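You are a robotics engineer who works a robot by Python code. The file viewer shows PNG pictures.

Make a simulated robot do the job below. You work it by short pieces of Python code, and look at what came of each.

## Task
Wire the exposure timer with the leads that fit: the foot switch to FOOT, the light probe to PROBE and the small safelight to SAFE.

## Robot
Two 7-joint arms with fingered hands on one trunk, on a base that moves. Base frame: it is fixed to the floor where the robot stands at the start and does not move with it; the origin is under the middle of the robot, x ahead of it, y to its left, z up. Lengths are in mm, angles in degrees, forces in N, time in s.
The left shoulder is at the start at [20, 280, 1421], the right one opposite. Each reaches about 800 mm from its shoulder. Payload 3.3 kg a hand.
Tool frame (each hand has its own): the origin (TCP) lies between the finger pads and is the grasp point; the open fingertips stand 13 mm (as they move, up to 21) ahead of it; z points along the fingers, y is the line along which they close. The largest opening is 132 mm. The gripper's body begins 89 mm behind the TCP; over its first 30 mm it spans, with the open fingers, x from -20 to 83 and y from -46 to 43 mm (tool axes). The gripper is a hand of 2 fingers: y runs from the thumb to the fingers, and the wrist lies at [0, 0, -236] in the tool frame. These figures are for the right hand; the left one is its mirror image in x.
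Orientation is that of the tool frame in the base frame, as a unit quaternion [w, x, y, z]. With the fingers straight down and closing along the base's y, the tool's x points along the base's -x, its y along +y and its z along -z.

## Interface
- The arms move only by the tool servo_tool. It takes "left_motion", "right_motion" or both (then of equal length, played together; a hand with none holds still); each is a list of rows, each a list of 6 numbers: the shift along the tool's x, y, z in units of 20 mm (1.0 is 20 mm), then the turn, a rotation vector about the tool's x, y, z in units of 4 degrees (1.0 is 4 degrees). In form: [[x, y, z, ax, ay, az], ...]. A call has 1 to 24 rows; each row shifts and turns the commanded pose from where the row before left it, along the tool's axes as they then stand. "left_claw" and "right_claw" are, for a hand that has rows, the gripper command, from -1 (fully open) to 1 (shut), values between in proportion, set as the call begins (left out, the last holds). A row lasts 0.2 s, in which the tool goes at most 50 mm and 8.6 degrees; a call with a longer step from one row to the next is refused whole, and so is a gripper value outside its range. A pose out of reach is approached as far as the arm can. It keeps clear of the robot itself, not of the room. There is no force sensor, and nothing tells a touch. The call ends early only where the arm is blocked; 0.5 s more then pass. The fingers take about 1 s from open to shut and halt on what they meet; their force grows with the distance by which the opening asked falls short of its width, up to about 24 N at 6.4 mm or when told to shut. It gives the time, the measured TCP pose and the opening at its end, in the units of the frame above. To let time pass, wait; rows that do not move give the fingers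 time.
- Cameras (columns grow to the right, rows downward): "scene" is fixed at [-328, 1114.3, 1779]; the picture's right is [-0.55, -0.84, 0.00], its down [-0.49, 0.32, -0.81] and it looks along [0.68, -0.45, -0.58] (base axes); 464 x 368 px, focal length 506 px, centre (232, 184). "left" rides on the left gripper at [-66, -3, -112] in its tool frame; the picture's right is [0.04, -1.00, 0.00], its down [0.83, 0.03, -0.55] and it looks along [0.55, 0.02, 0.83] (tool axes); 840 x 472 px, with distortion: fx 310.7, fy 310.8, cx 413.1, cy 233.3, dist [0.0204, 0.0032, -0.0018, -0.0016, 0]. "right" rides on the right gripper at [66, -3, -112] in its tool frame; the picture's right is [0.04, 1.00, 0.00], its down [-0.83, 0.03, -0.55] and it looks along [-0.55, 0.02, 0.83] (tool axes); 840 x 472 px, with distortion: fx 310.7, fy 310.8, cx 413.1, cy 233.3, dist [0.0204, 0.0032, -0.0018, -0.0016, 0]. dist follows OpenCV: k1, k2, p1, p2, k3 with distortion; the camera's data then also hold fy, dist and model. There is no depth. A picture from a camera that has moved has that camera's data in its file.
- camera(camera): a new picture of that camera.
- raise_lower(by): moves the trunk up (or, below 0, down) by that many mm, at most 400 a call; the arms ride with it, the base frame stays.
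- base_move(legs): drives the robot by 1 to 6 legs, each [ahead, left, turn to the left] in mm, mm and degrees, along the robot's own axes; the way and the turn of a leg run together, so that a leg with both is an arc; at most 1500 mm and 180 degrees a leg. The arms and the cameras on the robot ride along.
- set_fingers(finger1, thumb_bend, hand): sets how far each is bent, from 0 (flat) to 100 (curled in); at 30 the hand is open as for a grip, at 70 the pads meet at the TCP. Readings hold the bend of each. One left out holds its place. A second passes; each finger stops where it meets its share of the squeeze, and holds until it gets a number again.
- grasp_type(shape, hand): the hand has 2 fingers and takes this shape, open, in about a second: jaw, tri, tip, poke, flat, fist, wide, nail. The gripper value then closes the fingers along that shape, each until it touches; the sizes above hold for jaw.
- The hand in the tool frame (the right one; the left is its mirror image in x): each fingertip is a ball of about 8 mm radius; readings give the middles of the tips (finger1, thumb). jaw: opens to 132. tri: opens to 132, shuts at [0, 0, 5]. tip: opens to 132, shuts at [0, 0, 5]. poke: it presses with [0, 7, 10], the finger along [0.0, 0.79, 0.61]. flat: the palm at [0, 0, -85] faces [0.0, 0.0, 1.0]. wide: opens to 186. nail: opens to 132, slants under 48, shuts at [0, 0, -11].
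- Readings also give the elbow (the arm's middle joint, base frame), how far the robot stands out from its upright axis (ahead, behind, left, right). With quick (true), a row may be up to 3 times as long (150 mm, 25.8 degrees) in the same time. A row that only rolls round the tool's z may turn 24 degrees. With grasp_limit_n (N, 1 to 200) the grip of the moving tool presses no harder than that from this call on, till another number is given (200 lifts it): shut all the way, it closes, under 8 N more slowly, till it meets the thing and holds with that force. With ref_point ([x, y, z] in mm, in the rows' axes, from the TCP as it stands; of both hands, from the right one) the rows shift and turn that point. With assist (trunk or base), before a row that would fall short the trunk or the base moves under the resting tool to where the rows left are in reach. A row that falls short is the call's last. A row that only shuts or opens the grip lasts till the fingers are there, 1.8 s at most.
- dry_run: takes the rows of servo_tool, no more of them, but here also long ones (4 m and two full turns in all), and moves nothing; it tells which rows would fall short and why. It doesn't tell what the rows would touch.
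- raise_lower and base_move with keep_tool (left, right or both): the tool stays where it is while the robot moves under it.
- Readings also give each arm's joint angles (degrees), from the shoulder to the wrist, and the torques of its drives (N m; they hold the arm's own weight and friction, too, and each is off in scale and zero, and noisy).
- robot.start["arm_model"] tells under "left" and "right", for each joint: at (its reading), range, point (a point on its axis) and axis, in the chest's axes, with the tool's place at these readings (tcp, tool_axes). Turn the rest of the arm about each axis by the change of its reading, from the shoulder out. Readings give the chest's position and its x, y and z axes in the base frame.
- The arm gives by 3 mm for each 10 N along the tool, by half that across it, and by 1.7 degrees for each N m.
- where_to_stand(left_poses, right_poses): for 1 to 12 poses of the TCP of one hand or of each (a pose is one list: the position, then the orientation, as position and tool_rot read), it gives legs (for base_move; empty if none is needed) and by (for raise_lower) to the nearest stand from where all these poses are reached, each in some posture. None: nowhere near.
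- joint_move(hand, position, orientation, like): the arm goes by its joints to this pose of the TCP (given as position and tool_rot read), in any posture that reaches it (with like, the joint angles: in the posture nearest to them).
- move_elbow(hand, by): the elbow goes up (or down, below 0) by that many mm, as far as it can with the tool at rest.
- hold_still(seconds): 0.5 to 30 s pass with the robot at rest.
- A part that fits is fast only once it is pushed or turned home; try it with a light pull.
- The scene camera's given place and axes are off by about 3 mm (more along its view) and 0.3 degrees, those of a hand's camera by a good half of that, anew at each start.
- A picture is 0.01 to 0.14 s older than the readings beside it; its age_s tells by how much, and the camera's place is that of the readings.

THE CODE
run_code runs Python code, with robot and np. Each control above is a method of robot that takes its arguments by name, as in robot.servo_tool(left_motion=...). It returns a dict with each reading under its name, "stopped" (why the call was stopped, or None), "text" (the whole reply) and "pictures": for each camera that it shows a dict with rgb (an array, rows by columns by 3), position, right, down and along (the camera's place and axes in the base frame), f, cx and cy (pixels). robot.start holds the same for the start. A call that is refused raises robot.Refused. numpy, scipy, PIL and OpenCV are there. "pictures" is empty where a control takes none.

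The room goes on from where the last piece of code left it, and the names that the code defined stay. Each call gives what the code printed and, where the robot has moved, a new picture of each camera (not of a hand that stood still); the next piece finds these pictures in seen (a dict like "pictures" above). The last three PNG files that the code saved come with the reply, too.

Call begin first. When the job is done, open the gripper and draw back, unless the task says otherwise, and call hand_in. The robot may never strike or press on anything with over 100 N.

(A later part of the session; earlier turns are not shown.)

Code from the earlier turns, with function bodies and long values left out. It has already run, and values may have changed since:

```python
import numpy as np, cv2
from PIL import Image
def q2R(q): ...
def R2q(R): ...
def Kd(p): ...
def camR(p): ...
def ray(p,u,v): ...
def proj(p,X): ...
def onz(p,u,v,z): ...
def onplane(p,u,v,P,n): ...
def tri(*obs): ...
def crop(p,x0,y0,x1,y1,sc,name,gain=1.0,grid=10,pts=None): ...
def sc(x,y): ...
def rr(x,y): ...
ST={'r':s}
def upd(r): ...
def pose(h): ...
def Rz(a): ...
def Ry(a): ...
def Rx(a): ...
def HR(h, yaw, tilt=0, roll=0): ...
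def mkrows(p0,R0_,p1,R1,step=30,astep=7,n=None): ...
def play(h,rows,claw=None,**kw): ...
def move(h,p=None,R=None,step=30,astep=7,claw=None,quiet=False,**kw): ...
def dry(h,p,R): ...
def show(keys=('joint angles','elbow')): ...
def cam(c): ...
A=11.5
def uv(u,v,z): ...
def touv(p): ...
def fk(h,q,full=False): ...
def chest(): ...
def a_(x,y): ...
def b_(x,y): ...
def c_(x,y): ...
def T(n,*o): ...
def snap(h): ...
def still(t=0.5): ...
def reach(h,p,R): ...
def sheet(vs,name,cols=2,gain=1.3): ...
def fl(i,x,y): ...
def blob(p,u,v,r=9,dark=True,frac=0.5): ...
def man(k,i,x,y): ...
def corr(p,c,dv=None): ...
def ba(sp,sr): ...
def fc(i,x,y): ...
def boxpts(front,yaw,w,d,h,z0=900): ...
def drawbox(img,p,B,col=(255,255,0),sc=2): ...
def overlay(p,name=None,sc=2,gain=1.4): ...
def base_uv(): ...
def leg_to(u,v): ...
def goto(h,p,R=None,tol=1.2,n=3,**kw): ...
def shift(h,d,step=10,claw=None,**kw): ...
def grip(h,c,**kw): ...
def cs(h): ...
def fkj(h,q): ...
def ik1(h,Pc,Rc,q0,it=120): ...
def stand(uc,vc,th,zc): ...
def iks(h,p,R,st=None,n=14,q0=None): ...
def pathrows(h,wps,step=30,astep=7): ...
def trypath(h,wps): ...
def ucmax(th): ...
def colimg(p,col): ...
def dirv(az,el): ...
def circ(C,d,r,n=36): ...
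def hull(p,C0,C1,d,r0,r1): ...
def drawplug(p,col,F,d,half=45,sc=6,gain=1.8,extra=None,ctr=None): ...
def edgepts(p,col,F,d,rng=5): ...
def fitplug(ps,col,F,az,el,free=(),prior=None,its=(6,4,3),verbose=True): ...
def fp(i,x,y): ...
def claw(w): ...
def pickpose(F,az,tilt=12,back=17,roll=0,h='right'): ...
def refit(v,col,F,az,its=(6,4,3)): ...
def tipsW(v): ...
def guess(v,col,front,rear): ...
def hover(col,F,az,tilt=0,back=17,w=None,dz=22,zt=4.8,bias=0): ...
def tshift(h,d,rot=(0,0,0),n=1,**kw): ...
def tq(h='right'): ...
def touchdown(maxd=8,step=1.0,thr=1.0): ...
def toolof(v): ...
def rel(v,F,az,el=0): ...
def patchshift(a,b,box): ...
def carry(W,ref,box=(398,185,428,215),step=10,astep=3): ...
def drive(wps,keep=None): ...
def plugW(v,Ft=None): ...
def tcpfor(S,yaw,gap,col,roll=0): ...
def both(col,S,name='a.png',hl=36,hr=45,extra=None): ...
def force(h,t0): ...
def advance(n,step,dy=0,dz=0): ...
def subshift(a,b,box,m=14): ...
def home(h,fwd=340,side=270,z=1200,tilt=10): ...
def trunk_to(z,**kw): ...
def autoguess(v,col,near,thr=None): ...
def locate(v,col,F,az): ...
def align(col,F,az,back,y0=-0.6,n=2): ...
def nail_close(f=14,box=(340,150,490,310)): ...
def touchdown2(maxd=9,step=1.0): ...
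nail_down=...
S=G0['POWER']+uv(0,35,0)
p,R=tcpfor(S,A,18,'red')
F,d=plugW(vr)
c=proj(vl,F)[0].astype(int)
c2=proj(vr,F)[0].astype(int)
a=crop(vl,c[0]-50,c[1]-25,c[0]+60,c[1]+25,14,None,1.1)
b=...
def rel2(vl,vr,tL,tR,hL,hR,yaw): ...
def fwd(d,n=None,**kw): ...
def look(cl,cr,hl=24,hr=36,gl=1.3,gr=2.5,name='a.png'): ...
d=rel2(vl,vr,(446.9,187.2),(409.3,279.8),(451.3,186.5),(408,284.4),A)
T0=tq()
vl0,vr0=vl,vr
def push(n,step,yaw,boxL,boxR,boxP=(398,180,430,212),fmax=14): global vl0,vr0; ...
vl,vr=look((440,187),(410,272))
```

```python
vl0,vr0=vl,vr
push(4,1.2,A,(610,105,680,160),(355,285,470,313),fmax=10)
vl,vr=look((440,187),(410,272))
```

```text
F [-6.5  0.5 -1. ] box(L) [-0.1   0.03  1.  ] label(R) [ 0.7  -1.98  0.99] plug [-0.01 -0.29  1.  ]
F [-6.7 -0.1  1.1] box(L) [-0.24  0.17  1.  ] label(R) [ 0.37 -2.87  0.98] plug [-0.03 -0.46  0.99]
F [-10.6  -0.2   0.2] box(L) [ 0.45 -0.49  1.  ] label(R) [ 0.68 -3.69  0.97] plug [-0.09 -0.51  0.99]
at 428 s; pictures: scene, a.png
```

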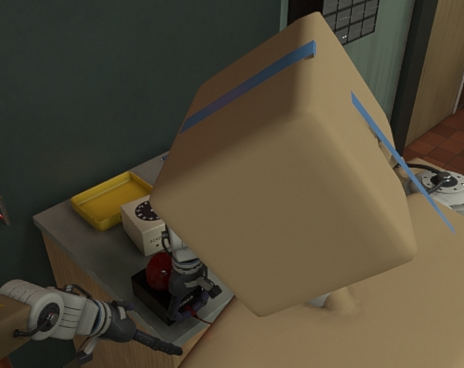

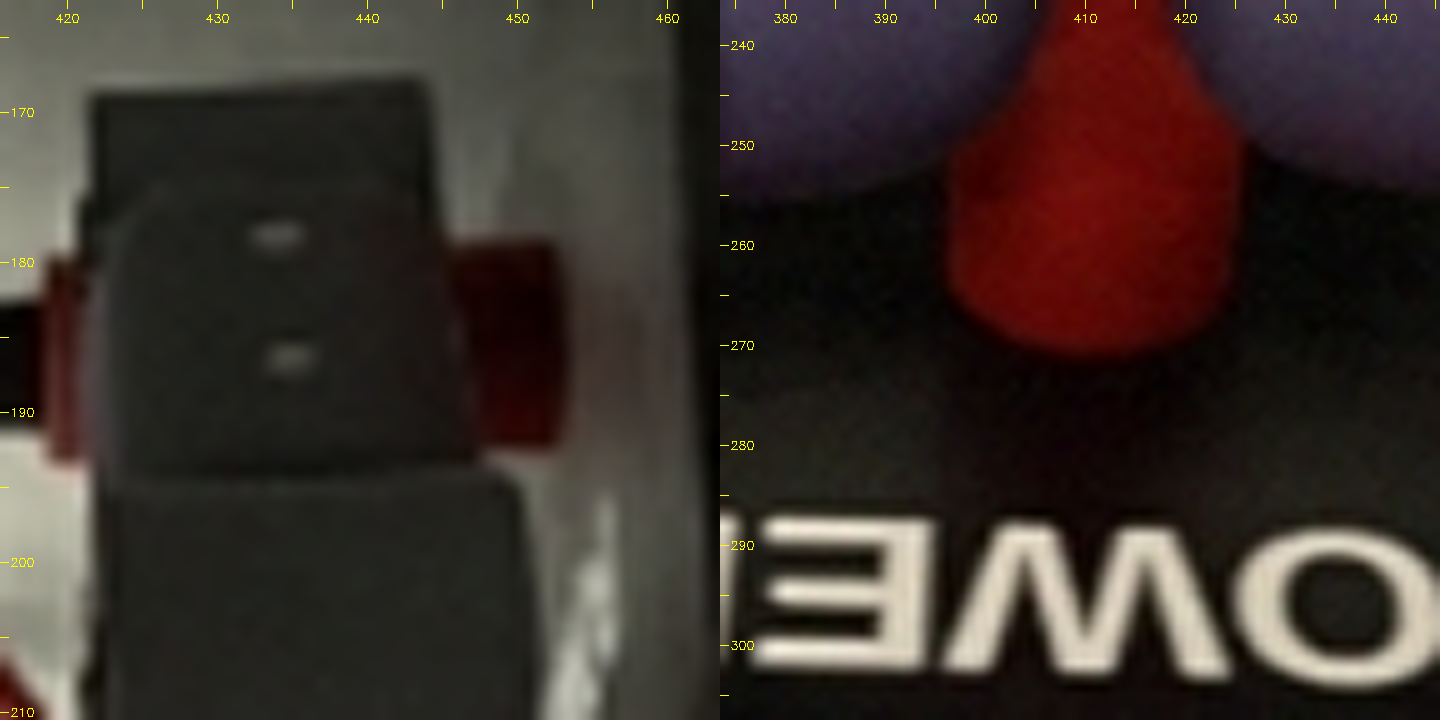

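```python
vl0,vr0=vl,vr
push(1,1.0,A,(610,105,680,160),(355,282,470,310))
def pulltest(yaw,boxR,fpull=2.5,n=12):
    r0=cs('right')
    for i in range(n):
        tshift('right',[1.2,0,0]);f=Rz(-yaw)@force('right',T0);s2=subshift(r0,cs('right'),boxR);print('  F',f.round(1),'label',s2)
        if f[0]>fpull or abs(s2[1])>1.2: break
    tshift('right',[-1.2,0,0])
pulltest(A,(355,282,470,310))
grip('right',claw(26))
tshift('right',[3,0,-4]);tshift('right',[10,0,-70],n=7)
vl=cs('left');vr=cs('right')
Image.fromarray(np.hstack([crop(vl,395,155,475,215,10,None,1.5),crop(vr,360,130,470,230,6,None,2.5)])).save('a.png')
```

```text
F [-11.2  -0.2   2.6] box(L) [1.17 0.02 1.  ] label(R) [-0.19 -0.05  1.  ] plug [-0.   -0.47  1.  ]
  F [-8.9  0.3 -0.6] label [ 0.17 -0.15  1.  ]
  F [-4.8 -0.2  0.9] label [0.18 0.03 1.  ]
  F [-2.5 -0.5  1.2] label [ 0.14 -0.1   1.  ]
  F [ 1.5  1.6 -2.7] label [ 0.72 -0.09  0.99]
  F [ 4.2  1.7 -1.3] label [1.01 0.87 0.99]
width 26.7 [[0.7, 20.9, -11.0], [0.1, -20.7, -11.4]] [67.0, 52.0]
at 436 s; pictures: scene, right, a.png
```

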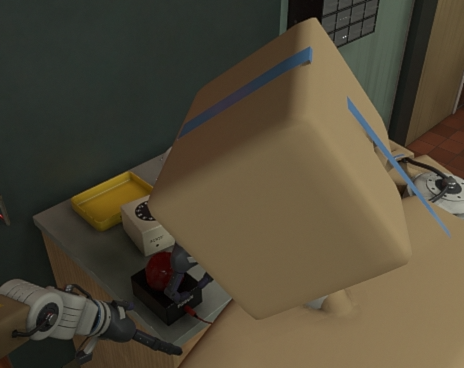

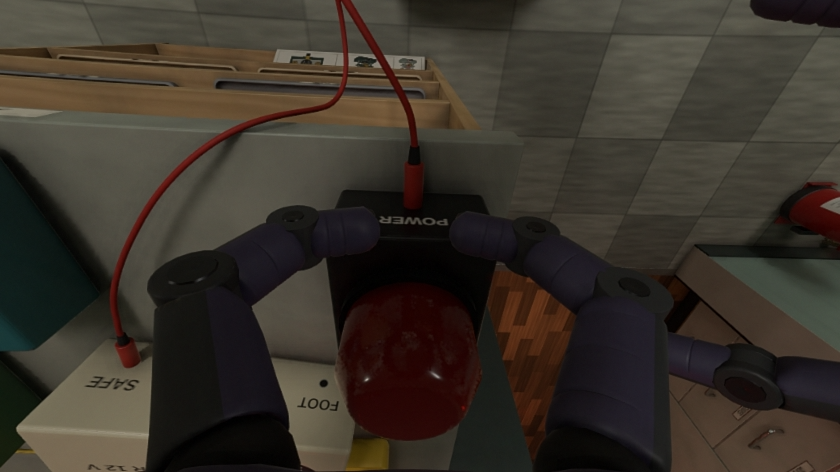

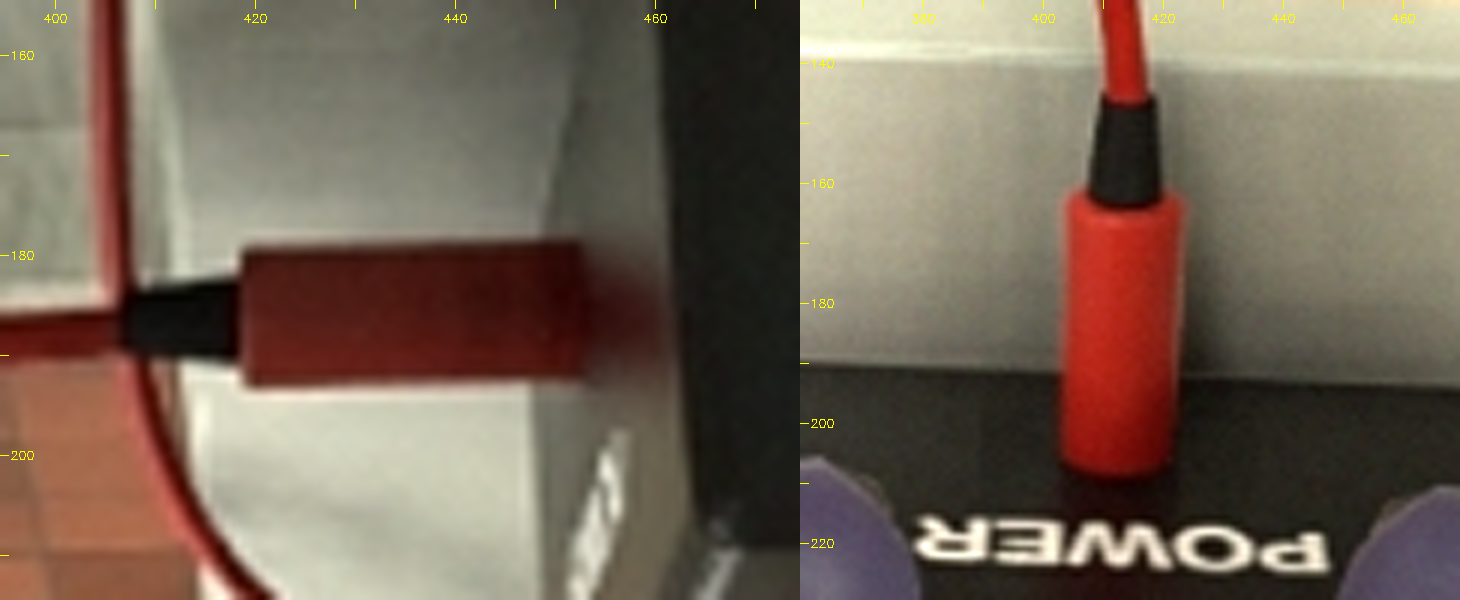

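```python
shift('right',[0,0,90],step=20)
shift('left',uv(-20,80,120),step=25)
home('left',z=1190);home('right',400,300,1090,0)
trunk_to(1420)
drive([(50,200,0),(60,200,89),(174,200,89)])
R=HR('right',A+90,0)
W=[(uv(580,540,1070),R),(uv(700,500,1030),R),(uv(820,400,1000),R),(uv(915,340,970),R)]
if trypath('right',W): play('right',pathrows('right',W))
upd(robot.grasp_type(shape='jaw',hand='right'));grip('right',claw(19),grasp_limit_n=10)
v=cs('right');show()
F,az,E=locate(v,'blue',uv(980,353,905),A+87)
for zc in(1380,1340,1300):
    for roll in(0,6):
        p=F-dirv(az,0)*15;p[2]=914
        q,mg,el,e=iks('right',p,HR('right',az,0,-roll),(*base_uv(),zc),q0=ST['r']['right_joint angles'])[0];print(zc,roll,q.round(),round(mg),round(e,1))
print(touv(HR('right',az,0,-6)[:,2]))
```

```text
right shift asked [ 0.  0. 90.] got [-2.7  1.1 90.6] at [ 305.4  788.5 1084.2] w 26.7
left shift asked [-35.55  74.41 120.  ] got [-37.1  73.4 118.8] at [ 245.5  969.4 1107.6] w 132.1
every row is in reach
every row is in reach
base [ 52.34 211.1    0.2 ] tool [ 450.34  -84.78 1148.4 ] [104.0, 40.1, -103.5, 100.2, -83.6, 9.4, 59.4] 26.7 t 450.4
base [ 57.1  204.42  89.3 ] tool [ 364.95  596.01 1148.3 ] [104.0, 40.0, -103.5, 100.1, -83.6, 9.4, 59.4] 26.7 t 454.9
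base [175.29 195.48  89.1 ] tool [ 480.86  591.4  1147.8 ] [104.0, 40.1, -103.5, 100.2, -83.6, 9.4, 59.4] 26.7 t 456.6
every row is in reach
width 16.1 [[0.0, 7.8, 2.0], [0.1, -14.3, 3.4]] [71.0, 65.0]
left [-198.1, 514.1, 1248.2] 132.1 [[125.0, 44.4, -100.8, 129.3, -83.9, 17.9, 84.0], [-365.0, 347.3, 1547.6]]
right [829.3, 513.2, 973.1] 16.1 [[77.1, 83.7, -132.5, 50.7, -40.7, 29.7, -19.2], [674.5, 397.7, 1390.4]]
[132.5, 226.4, 100.6] [133.8, 232.4, 1418.8] [0.001, 0.0031, 1.0] [-701.0, 60.0] [353.0, 293.0, 526.0, 800.0] 464.5
blue F [887.96 541.72 904.71] uv [978.13 353.81 904.71] az 103.3 el -0.0 [] medres 0.09 [88]
1380 0 [  40.   72. -133.   21.   -1.   55.   11.] 14 40.7
1380 6 [  41.   66. -127.   14.  -12.   52.    1.] 20 0.0
1340 0 [  52.   72. -143.   19.   -2.   60.   10.] 4 12.2
1340 6 [  56.   72. -119.   19.  -42.   44.  -28.] 28 0.0
1300 0 [  58.   70. -140.    9.  -26.   68.  -12.] 7 0.0
1300 6 [  69.   75. -119.   20.  -57.   38.  -41.] 27 0.0
[ 0.1   0.   -0.99]
at 464 s; pictures: scene, right, left
```

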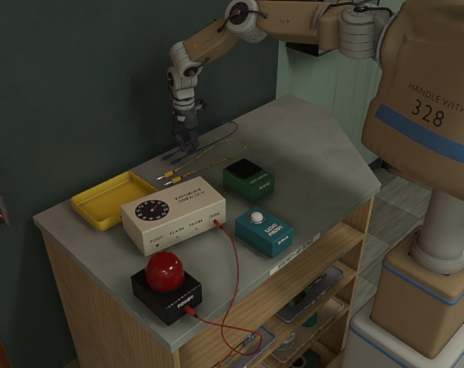

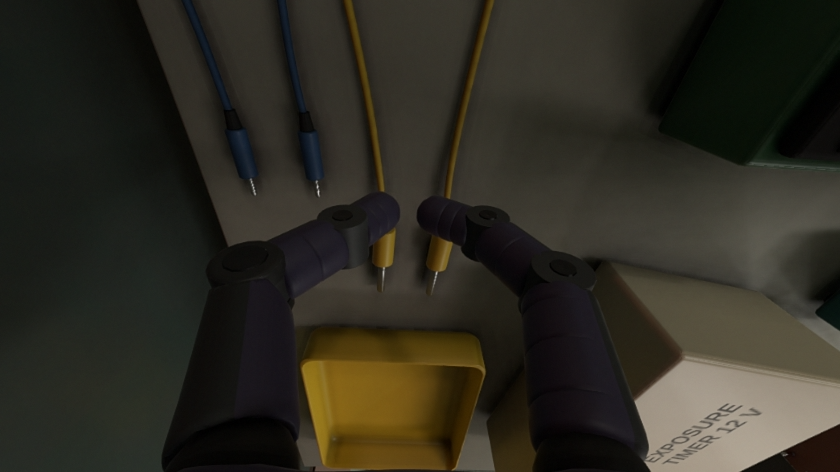

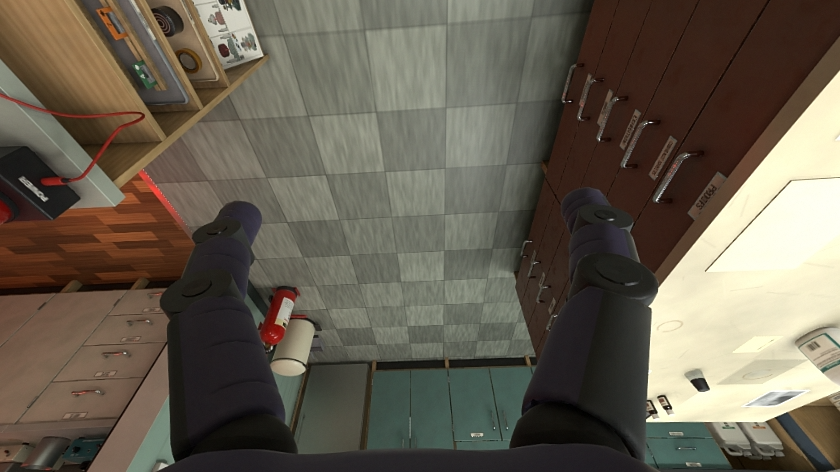

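```python
trunk_to(1315,keep_tool='right');show()
grip('right',claw(24));grip('right',claw(19))
p,R=pickpose(F,az,tilt=12,back=14)
print(reach('right',p+[0,0,22],R),reach('right',p,R))
F,az,v,E=hover('blue',F,az,tilt=12,back=14)
print(rel(v,F,az),ST['r']['right_joint angles'])
Image.fromarray(drawplug(v,'blue',F,dirv(az,0),110,4,extra=[E])).save('a.png')
```

```text
left [-198.2, 514.0, 1145.4] 132.1 [[125.4, 44.5, -101.2, 129.6, -83.5, 17.7, 84.3], [-362.6, 347.3, 1442.1]]
right [830.6, 514.9, 974.3] 18.5 [[106.2, 92.8, -116.4, 48.1, -81.2, 6.2, -45.0], [686.4, 369.6, 1309.7]]
[132.5, 226.4, 100.6] [133.3, 232.2, 1317.5] [0.0002, 0.0074, 1.0] [-597.0, 164.0] [353.0, 293.0, 527.0, 801.0] 466.5
width 23.9 [[0.3, 20.5, 5.1], [-0.8, -20.2, 4.8]] [63.0, 62.0]
width 18.2 [[-0.4, 16.6, 5.3], [-0.1, -17.8, 5.5]] [64.0, 65.0]
True True
right at [890.9 526.2 934.1] uv [977.92 338.02 934.1 ] err [-0.5  -0.92 -0.1 ] rot [ 0.13 -0.39 -0.08] w 18.2
blue F [887.92 541.04 904.72] uv [977.96 353.16 904.72] az 103.5 el -0.0 [] medres 0.07 [89]
(array([-6.63,  1.11, 32.26]), array([-0.98,  0.  ,  0.21])) [64.9, 83.6, -124.1, 26.8, -33.4, 54.5, -26.9]
at 471 s; pictures: scene, right, left, a.png
```

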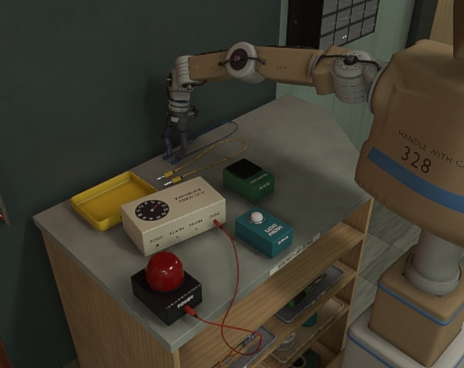

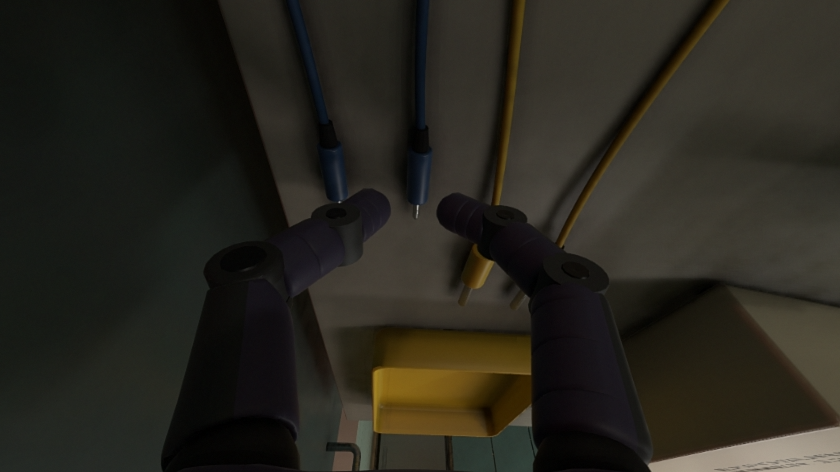

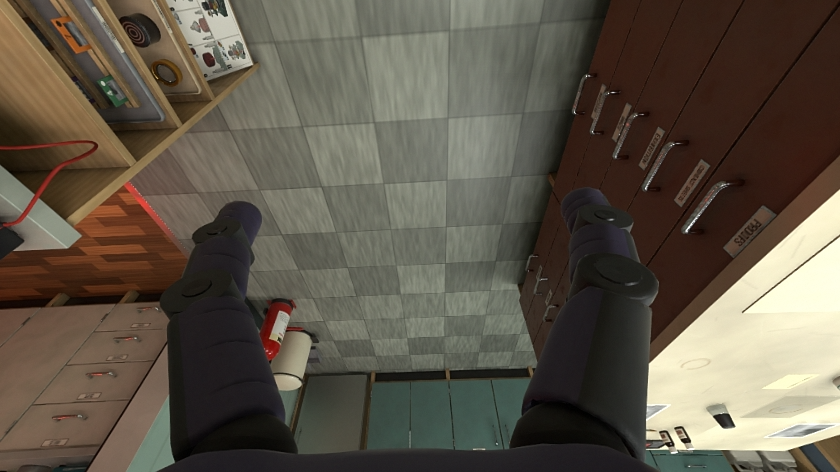

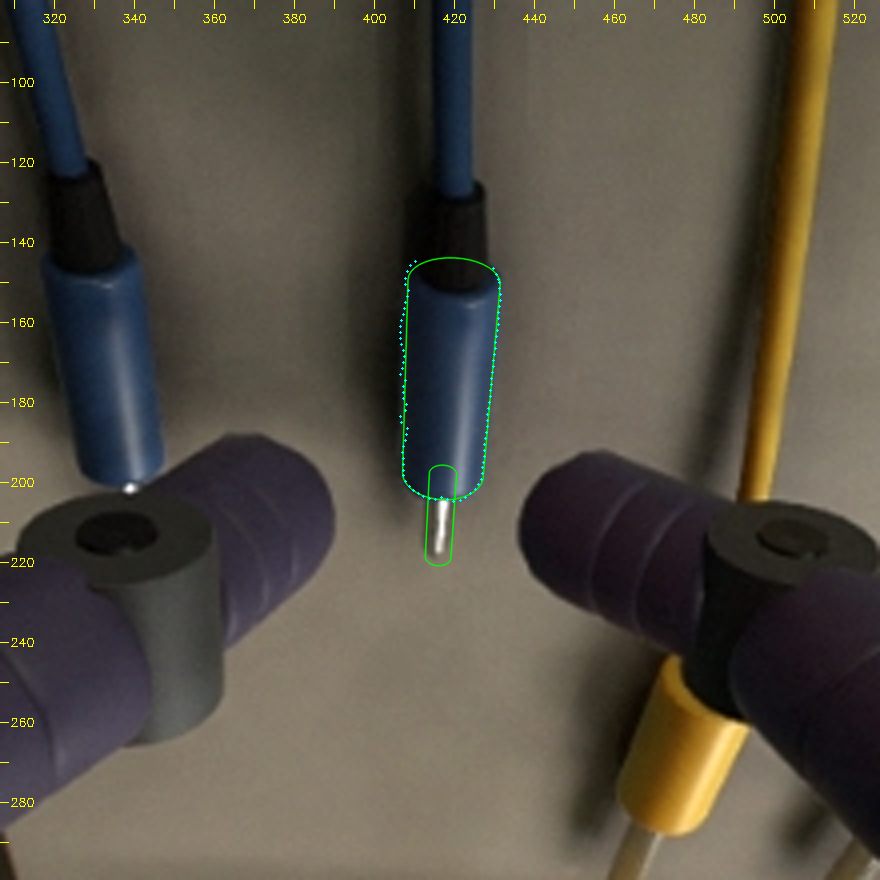

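```python
shift('right',uv(-1.3,0,917-pose('right')[0][2]),step=5)
prev=cs('right')
for i in range(6):
    shift('right',[0,0,-1.0]);v=cs('right');a=subshift(prev,v,(310,190,390,262));b=subshift(prev,v,(437,192,525,255));print(a,b)
    if min(a[1],b[1])>0.3 or max(abs(a[:2]).max(),abs(b[:2]).max())>1.0: break
v0=cs('right')
grip('right',1,grasp_limit_n=9)
shift('right',[0,0,10],step=3)
va=cs('right')
Image.fromarray(np.hstack([crop(v,330,130,500,280,3,None,2) for v in (v0,va)])).save('a.png')
```

```text
right shift asked [ -1.27  -0.26 -17.1 ] got [ -2.4   0.  -15.6] at [888.5 526.2 918.5] w 18.2
right shift asked [ 0.  0. -1.] got [ 0.7  0.6 -1.8] at [889.2 526.8 916.7] w 18.2
[0.02 0.07 1.  ] [0.58 0.42 0.99]
right shift asked [ 0.  0. -1.] got [ 0.5 -0.4  0. ] at [889.7 526.4 916.7] w 18.2
[ 0.3  -0.    0.99] [1.53 0.96 0.98]
width 2.9 [[0.2, 9.8, 5.1], [0.3, -9.0, 5.9]] [69.0, 70.0]
right shift asked [ 0.  0. 10.] got [-1.   0.1  8.7] at [888.4 526.8 925. ] w 0.0
at 476 s; pictures: scene, right, a.png
```

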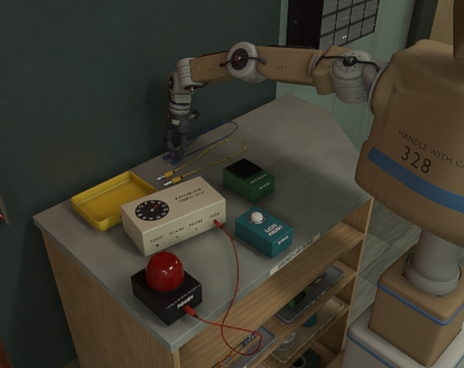

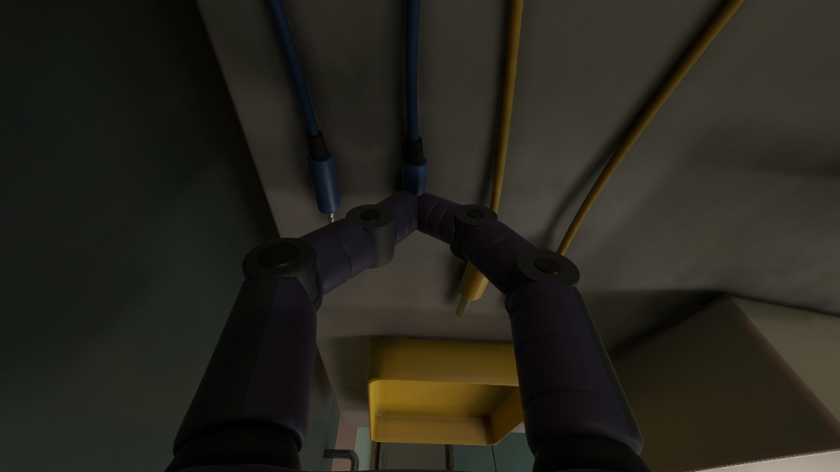

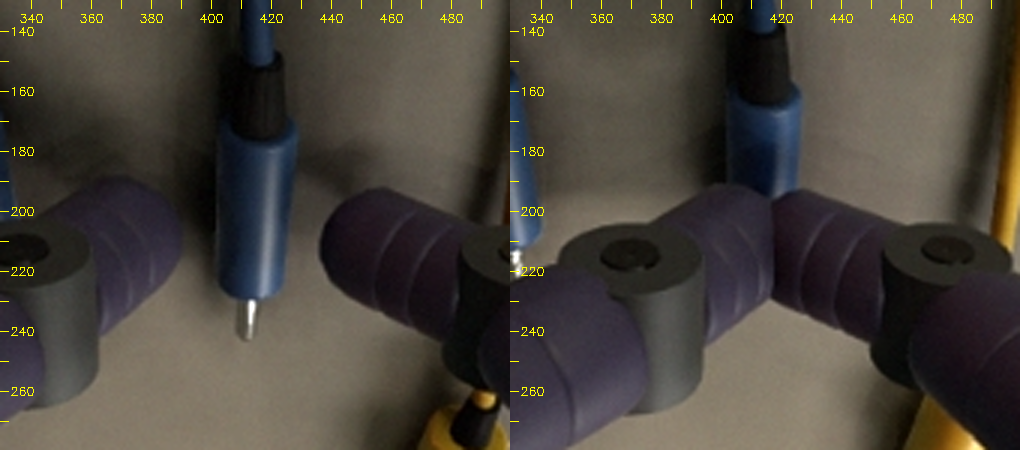

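```python
grip('right',claw(19))
shift('right',uv(-10,0,25),step=10)
upd(robot.base_move(legs=[[70,0,0]],keep_tool='right'));trunk_to(1295,keep_tool='right');print(base_uv())
v=cs('right');F,az,E=locate(v,'blue',F,az)
p,R=pickpose(F,az,tilt=0,back=14)
if reach('right',p,R):
    F,az,v,E=hover('blue',F,az,tilt=0,back=14,dz=12);print(ST['r']['right_joint angles'])
    F,az,v,E=align('blue',F,az,14,y0=-0.6,n=1)
    shift('right',[0,0,917.5-pose('right')[0][2]],step=4)
    prev=cs('right')
    for i in range(7):
        tshift('right',[0,0,1.0]);v=cs('right');a=subshift(prev,v,(310,190,390,262));b=subshift(prev,v,(437,192,525,255));print(pose('right')[0][2],a,b)
        if min(abs(a[:2]).max(),abs(b[:2]).max())>0.5 or max(abs(a[:2]).max(),abs(b[:2]).max())>3: break
    crop(v,280,110,560,310,5,'a.png',2)
```

```text
width 18.3 [[-0.1, 16.7, 5.6], [0.1, -18.4, 5.4]] [65.0, 64.0]
right shift asked [-9.8  -1.99 25.  ] got [-8.4 -2.3 27.5] at [880.  524.7 952.4] w 19.6
[173.74 266.61  89.1 ]
blue F [890.6  545.08 904.7 ] uv [981.4  356.58 904.7 ] az 91.3 el 0.0 [] medres 0.00 [46]
right at [891.1 531.3 923.6] uv [979.14 342.98 923.6 ] err [ 0.18  0.22 -0.7 ] rot [0.24 0.25 0.02] w 19.6
blue F [890.87 544.85 904.71] uv [981.62 356.3  904.71] az 92.1 el -0.0 [] medres 0.01 [40]
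[60.7, 79.2, -127.8, 15.7, -48.6, 59.4, -27.8]
blue F [886.49 539.6  904.73] uv [976.27 352.03 904.73] az 104.7 el -0.0 [] medres 0.10 [94]
   grasp point in tool [ 5.21  0.33 19.07] yaw 13.3
blue F [887.13 539.72 904.71] uv [976.92 352.02 904.71] az 105.4 el -0.0 [] medres 0.03 [75]
   grasp point in tool [ 2.09  0.47 18.97] yaw 0.7
right shift asked [ 0.   0.  -6.8] got [-1.2  1.7 -7.4] at [889.8 528.3 916.9] w 19.6
916.6 [-0.03  0.09  1.  ] [0.33 0.06 0.99]
916.7 [0.03 0.07 1.  ] [0.38 0.05 0.99]
914.9 [-0.21  0.2   0.99] [0.6  0.46 0.98]
913.4 [-0.75  0.32  0.98] [-0.02  0.18  0.99]
913.3 [-0.45  0.39  0.98] [0.25 0.16 0.99]
913.2 [-0.5   0.47  0.98] [0.2  0.23 0.99]
913.5 [0.36 0.16 0.98] [-0.15  0.2   0.98]
at 488 s; pictures: scene, right, left, a.png
```

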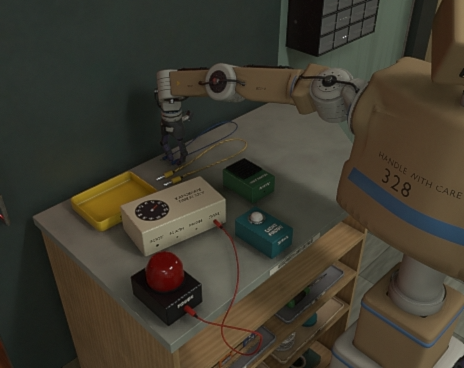

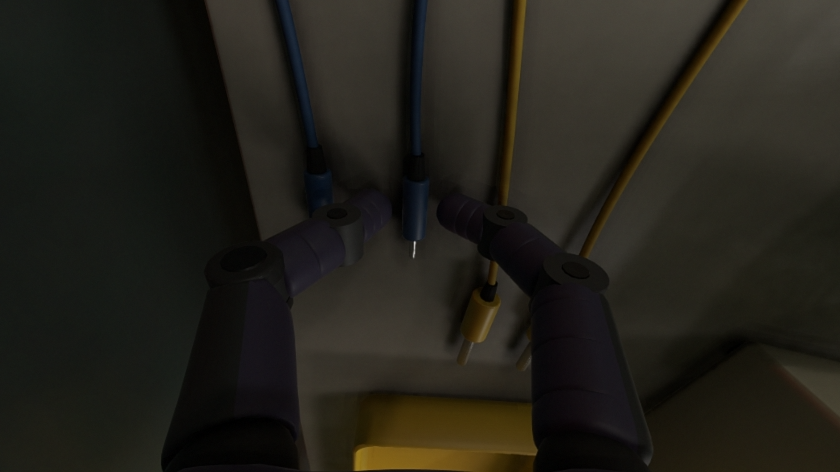

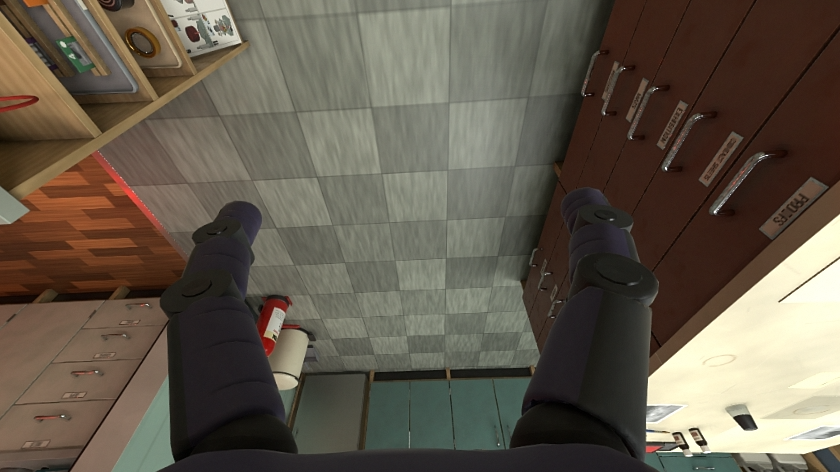

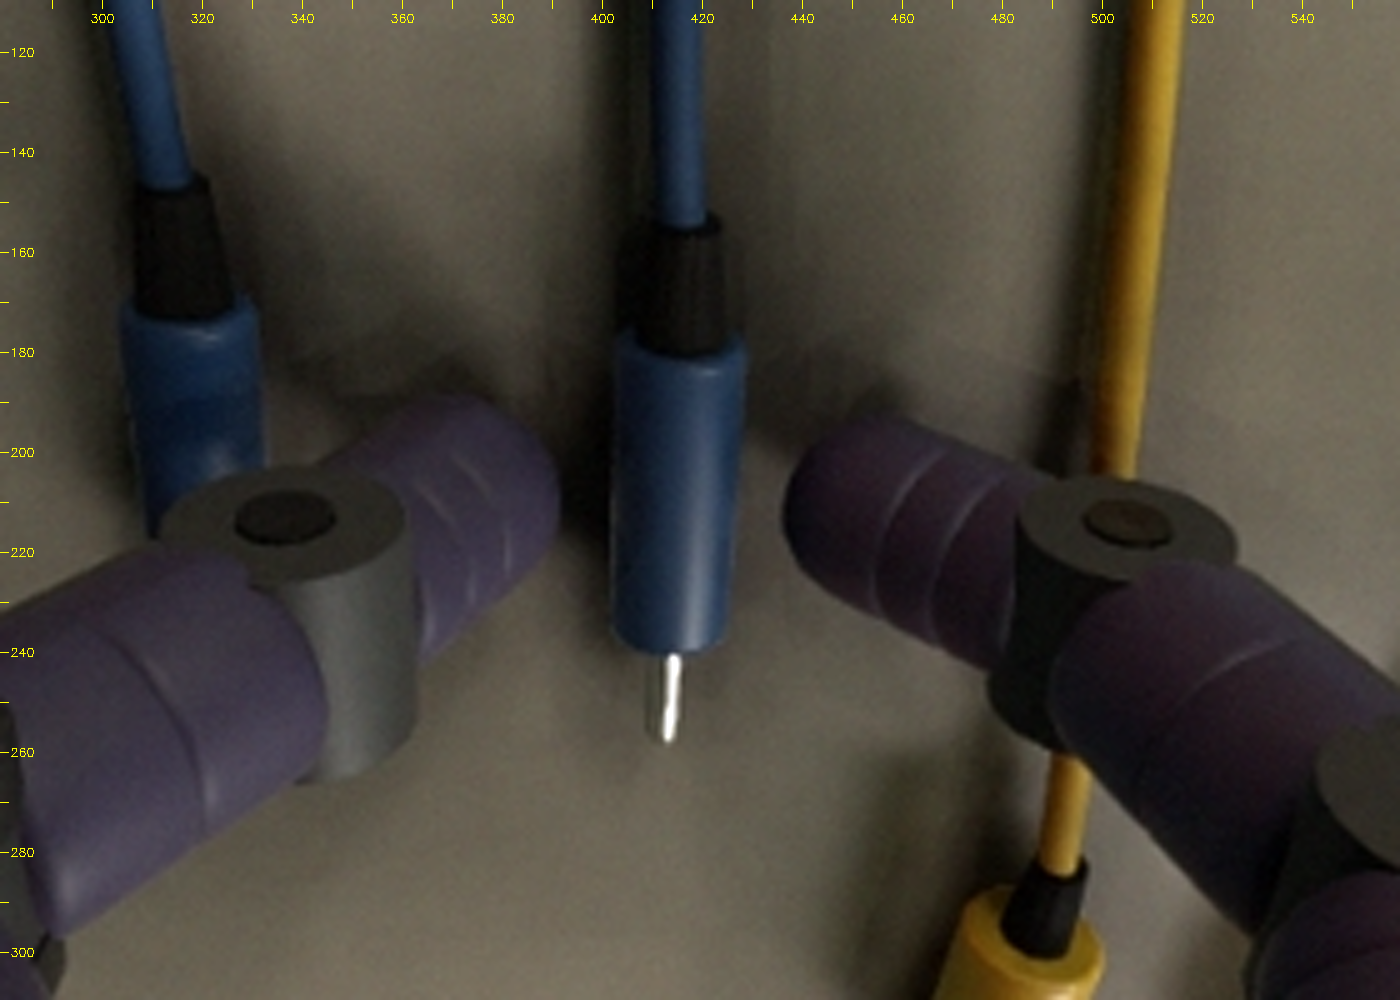

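```python
tshift('right',[0,0,-1.5])
grip('right',1,grasp_limit_n=8);v0=cs('right')
tshift('right',[0,0,-2]);v1=cs('right');print(ST['r']['right_width'])
tshift('right',[0,0,-9],n=3);va=cs('right');print(ST['r']['right_width'],pose('right')[0])
Image.fromarray(np.hstack([crop(v,350,130,480,280,4,None,2) for v in (v0,v1,va)])).save('a.png')
```

```text
width 6.1 [[0.0, 12.4, 6.0], [-0.3, -12.6, 4.7]] [67.0, 68.0]
6.8
6.8 [890.1 527.1 923.6]
at 491 s; pictures: scene, right, a.png
```

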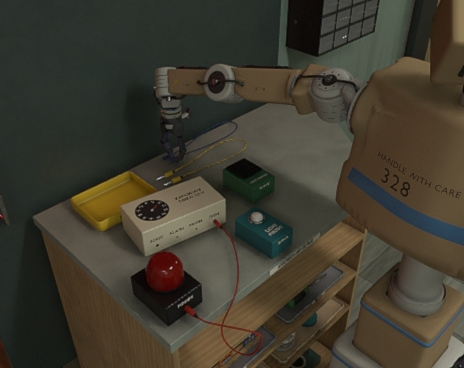

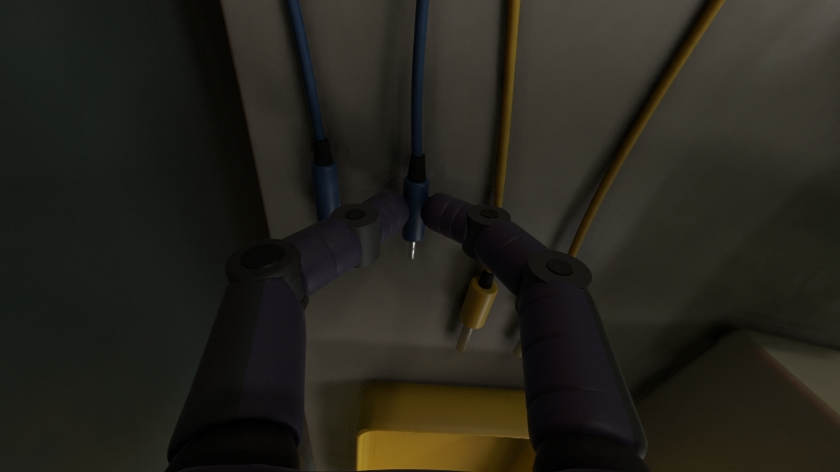

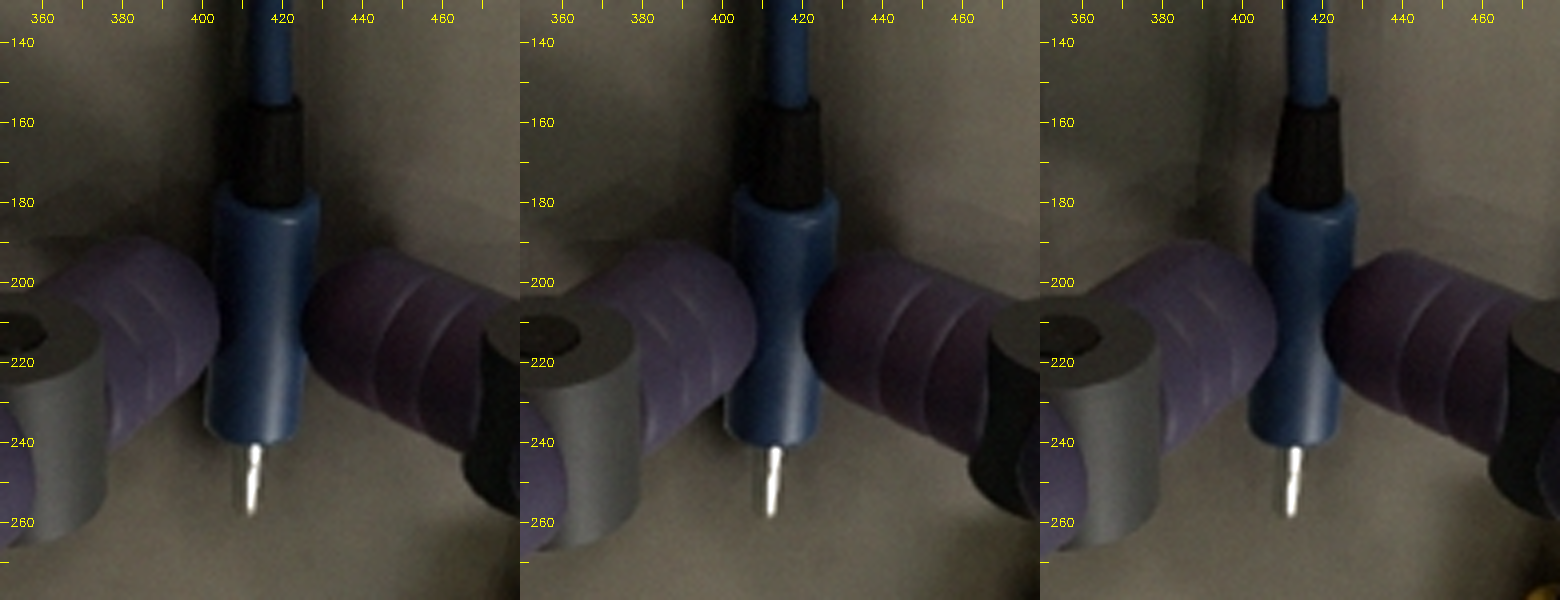

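```python
ref=va
W=[(uv(930,336,926),HR('right',A+95,0)),(uv(880,340,926),HR('right',A+98,0)),(uv(836,358,924),HR('right',A+98,0))]
vs=carry(W,ref,box=(400,165,430,195),step=6,astep=2)
if ST['r']['right_width']>3:
    shift('right',[0,0,914.5-pose('right')[0][2]],step=3)
    grip('right',claw(21))
    shift('right',[0,0,60],step=12)
    trunk_to(1400,keep_tool='right')
    upd(robot.base_move(legs=[[-90,0,0]],keep_tool='right'))
show();v=cs('right');F,az,E=locate(v,'blue',uv(835,374,905),A+98)
Image.fromarray(drawplug(v,'blue',F,dirv(az,0),60,6,extra=[E])).save('a.png')
```

```text
every row is in reach
[930.49 335.63 926.  ] shift 0 0 0.98 w 6.9 [72.4, 100.5, -102.5, 54.8, -65.9, 19.5, -47.5]
[879.33 337.97 925.4 ] shift 0 -1 0.98 w 6.8 [74.9, 109.2, -101.0, 77.3, -66.0, 10.4, -38.9]
[834.87 359.16 924.  ] shift -1 -2 0.9 w 5.4 [76.3, 111.7, -100.2, 92.4, -66.2, 4.0, -28.1]
right shift asked [ 0.   0.  -9.5] got [ 0.6  1.  -8.9] at [747.1 519.4 915.1] w 5.4
width 20.7 [[-0.1, 18.6, 4.9], [-0.3, -18.6, 4.1]] [63.0, 63.0]
right shift asked [ 0.  0. 60.] got [ 1.9 -1.2 58.9] at [749.1 518.1 973.7] w 21.4
left [-196.1, 493.7, 1225.8] 132.1 [[125.1, 44.3, -101.3, 129.3, -83.5, 17.7, 84.0], [-361.4, 327.1, 1524.9]]
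right [747.7, 519.8, 973.6] 21.5 [[71.0, 91.3, -104.4, 76.9, -57.0, 7.4, -21.5], [691.4, 348.3, 1381.7]]
[135.3, 206.0, 100.6] [136.5, 211.5, 1397.7] [0.0007, 0.0039, 1.0] [-680.0, 81.0] [354.0, 302.0, 527.0, 722.0] 505.2
blue F [744.84 532.7  904.7 ] uv [836.09 373.51 904.7 ] az 68.7 el -0.0 [] medres 0.00 [27]
at 505 s; pictures: scene, right, left, a.png
```

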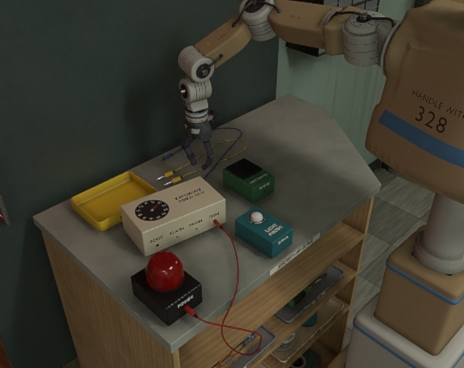

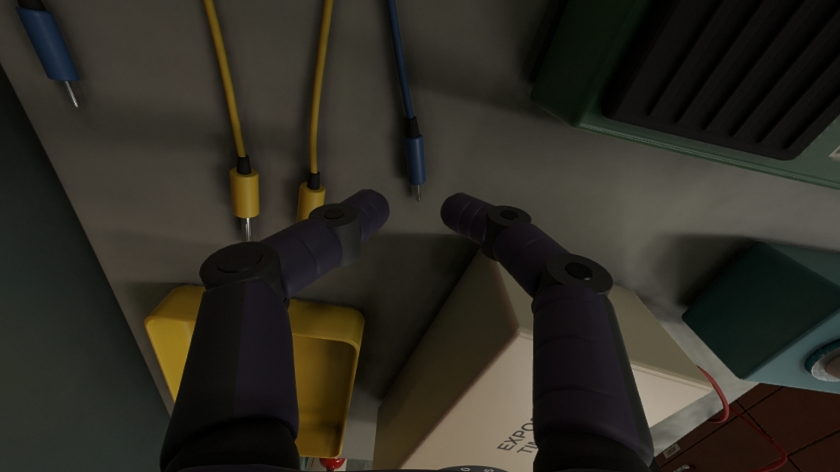

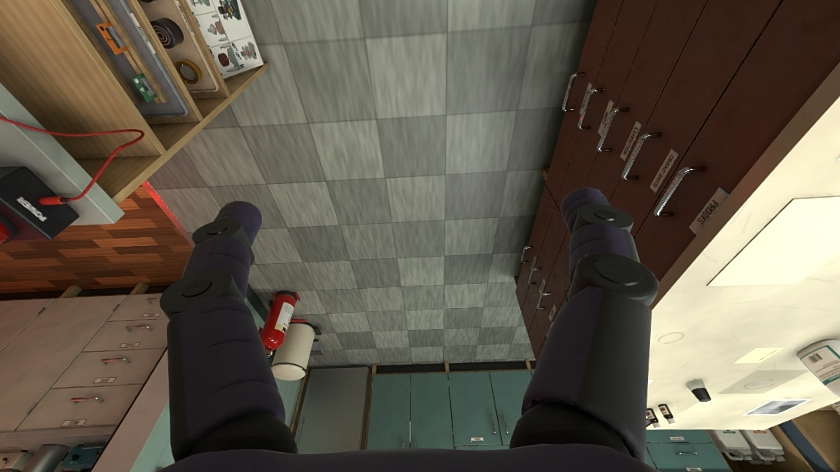

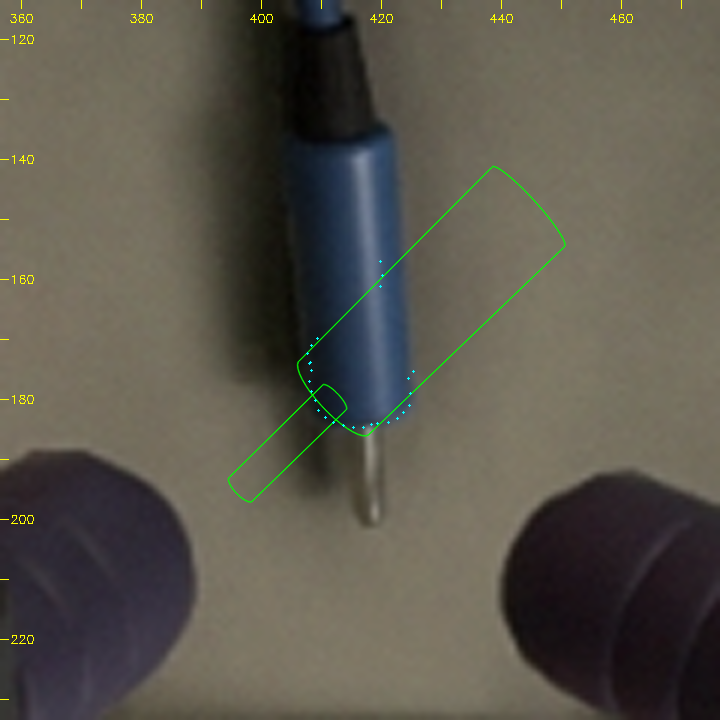

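```python
def colimg(p,col):
    im=p['rgb'].astype(float);r,g,b=im[...,0],im[...,1],im[...,2];s_=r+g+b+15
    if col=='blue': return np.minimum(np.minimum(b-r,2.2*(g-r)+2)/s_,0.14)
    return {'red':(r-g)/s_,'yel':((r+g)/2-b)/s_}[col]
_ag=autoguess
def autoguess(v,col,near,thr=None): return _ag(v,col,near,0.035 if col=='blue' else thr)
F,az,E=locate(v,'blue',uv(835,374,905),A+98)
Image.fromarray(drawplug(v,'blue',F,dirv(az,0),60,6,extra=[E])).save('a.png')
if len(E)>60 and abs(az-A-100)<12:
    upd(robot.grasp_type(shape='nail',hand='right'))
    F,az,v,E=nail_down('blue',F,az,back=16.5)
```

```text
blue F [741.59 532.51 904.69] uv [832.87 373.97 904.69] az 117.3 el -0.0 [] medres 0.07 [85]
width 21.2 [[0.0, 17.8, -11.2], [0.0, -20.5, -10.4]] [70.0, 52.0]
right at [749.2 517.5 911.7] uv [837.33 357.74 911.7 ] err [ 0.03 -0.36  0.8 ] rot [-0.43 -0.27 -0.11] w 21.0
blue F [742.03 533.88 904.73] uv [833.57 375.23 904.73] az 117.6 el -0.0 [] medres 0.13 [100]
   grasp point in tool [-0.83  0.26  7.04] yaw 0.3
blue F [740.34 533.33 904.74] uv [831.8  375.03 904.74] az 118.3 el -0.0 [] medres 0.13 [102]
   grasp point in tool [-0.05 -0.76  7.35] yaw 0.5
blue F [740.58 534.56 904.75] uv [832.29 376.18 904.75] az 118.3 el -0.0 [] medres 0.11 [105]
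   grasp point in tool [-0.33  0.27 -3.95] yaw 0.4
blue F [740.57 534.75 904.76] uv [832.31 376.37 904.76] az 118.4 el -0.0 [] medres 0.13 [105]
   grasp point in tool [ 0.13 -0.2  -3.42] yaw 0.3
  z 900.4 [-0.06 -0.03] [ 0.08 -0.03] 21.0
  z 899.2 [-0.13 -0.07] [ 0.17 -0.07] 21.0
  z 897.8 [-0.13 -0.1 ] [ 0.19 -0.06] 21.0
  z 897.5 [-0.25 -0.01] [-0.    0.07] 21.1
  z 897.2 [-0.18  0.04] [1.11 0.26] 21.9
  z 896.5 [-0.01  0.34] [2.09 0.76] 22.3
  z 896.5 [1.08 0.12] [2.78 0.84] 22.3
  z 896.6 [ 1.29 -0.02] [2.05 0.36] 22.1
  z 896.7 [1.63 0.02] [2.12 0.29] 22.1
blue F [741.95 535.14 904.75] uv [833.75 376.48 904.75] az 117.2 el -0.0 [] medres 0.15 [102]
FT (array([-16.77,  -0.7 ,  -8.07]), array([-1.  , -0.01, -0.01]))
at 518 s; pictures: scene, right, a.png, b.png
```

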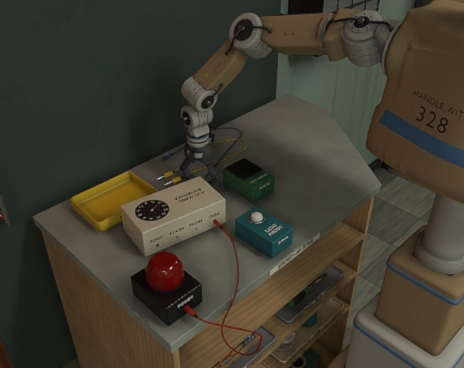

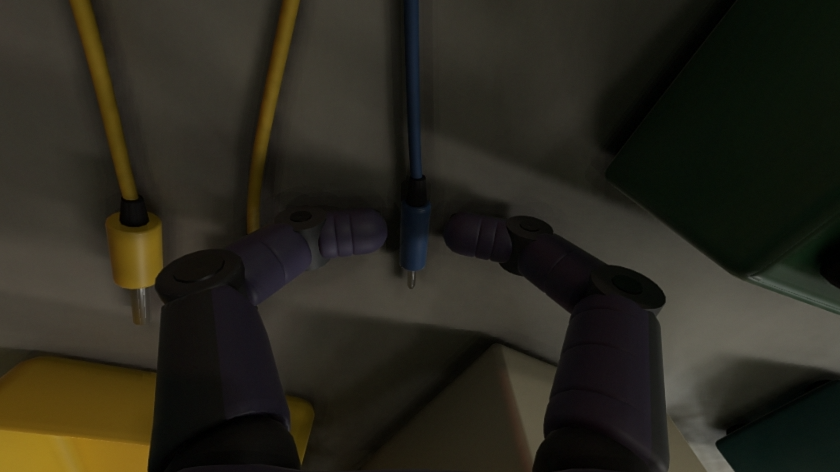

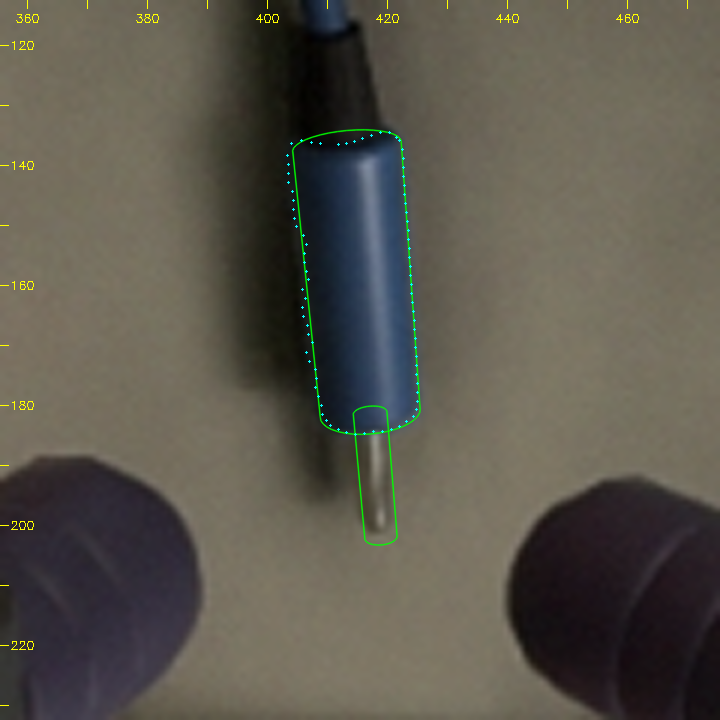

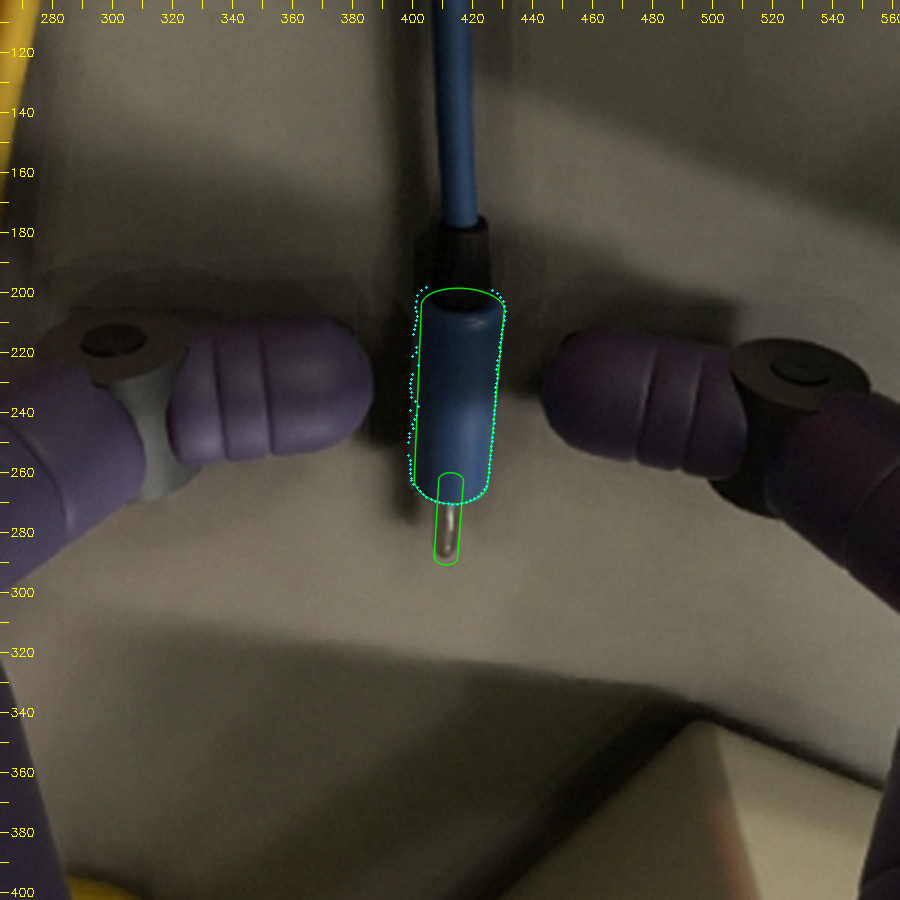

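```python
def touchdown2(maxd=9,step=1.0):
    prev=cs('right');tb,fb=(275,205,385,260),(445,208,555,262)
    for i in range(int(maxd/step)):
        tshift('right',[0,0,step]);v=cs('right');a=subshift(prev,v,tb);b=subshift(prev,v,fb)
        print('  z %.1f'%pose('right')[0][2],a[:2],b[:2],ST['r']['right_width'])
        if (min(a[1],b[1])>0.3) or max(np.linalg.norm(a[:2]),np.linalg.norm(b[:2]))>1.3: return True
    return False
tshift('right',[0,0,-2.5])
ref=nail_close(f=14)
trunk_to(1470,keep_tool='right') if False else None
W=[(uv(840,375,960),HR('right',az,0)),(uv(830,420,1020),HR('right',A+100,0))]
vs=carry(W,ref)
upd(robot.raise_lower(by=70));v=cs('right');print(touv(pose('right')[0]),patchshift(ref,v,(398,185,428,215)))
crop(cam('scene'),100,70,350,290,4,'b.png',1.6,0);
```

```text
width 12.0 [[0.3, 12.3, -11.2], [0.6, -14.4, -12.2]] [73.0, 57.0]
width 5.1 [[0.1, 8.8, -11.8], [0.1, -12.1, -11.8]] [74.0, 58.0]
every row is in reach
[841.9 376.2 959.7] shift 1 0 0.73 w 5.0 [68.1, 86.0, -104.3, 69.6, -55.1, 10.7, -29.4]
[ 828.95  419.86 1019.  ] shift 0 -1 0.92 w 5.1 [78.0, 84.2, -95.6, 69.7, -72.9, 4.8, -24.5]
[ 829.67  419.92 1088.4 ] (np.int64(-1), np.int64(-1), 0.86)
at 526 s; pictures: scene, right, left, a.png, b.png
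```

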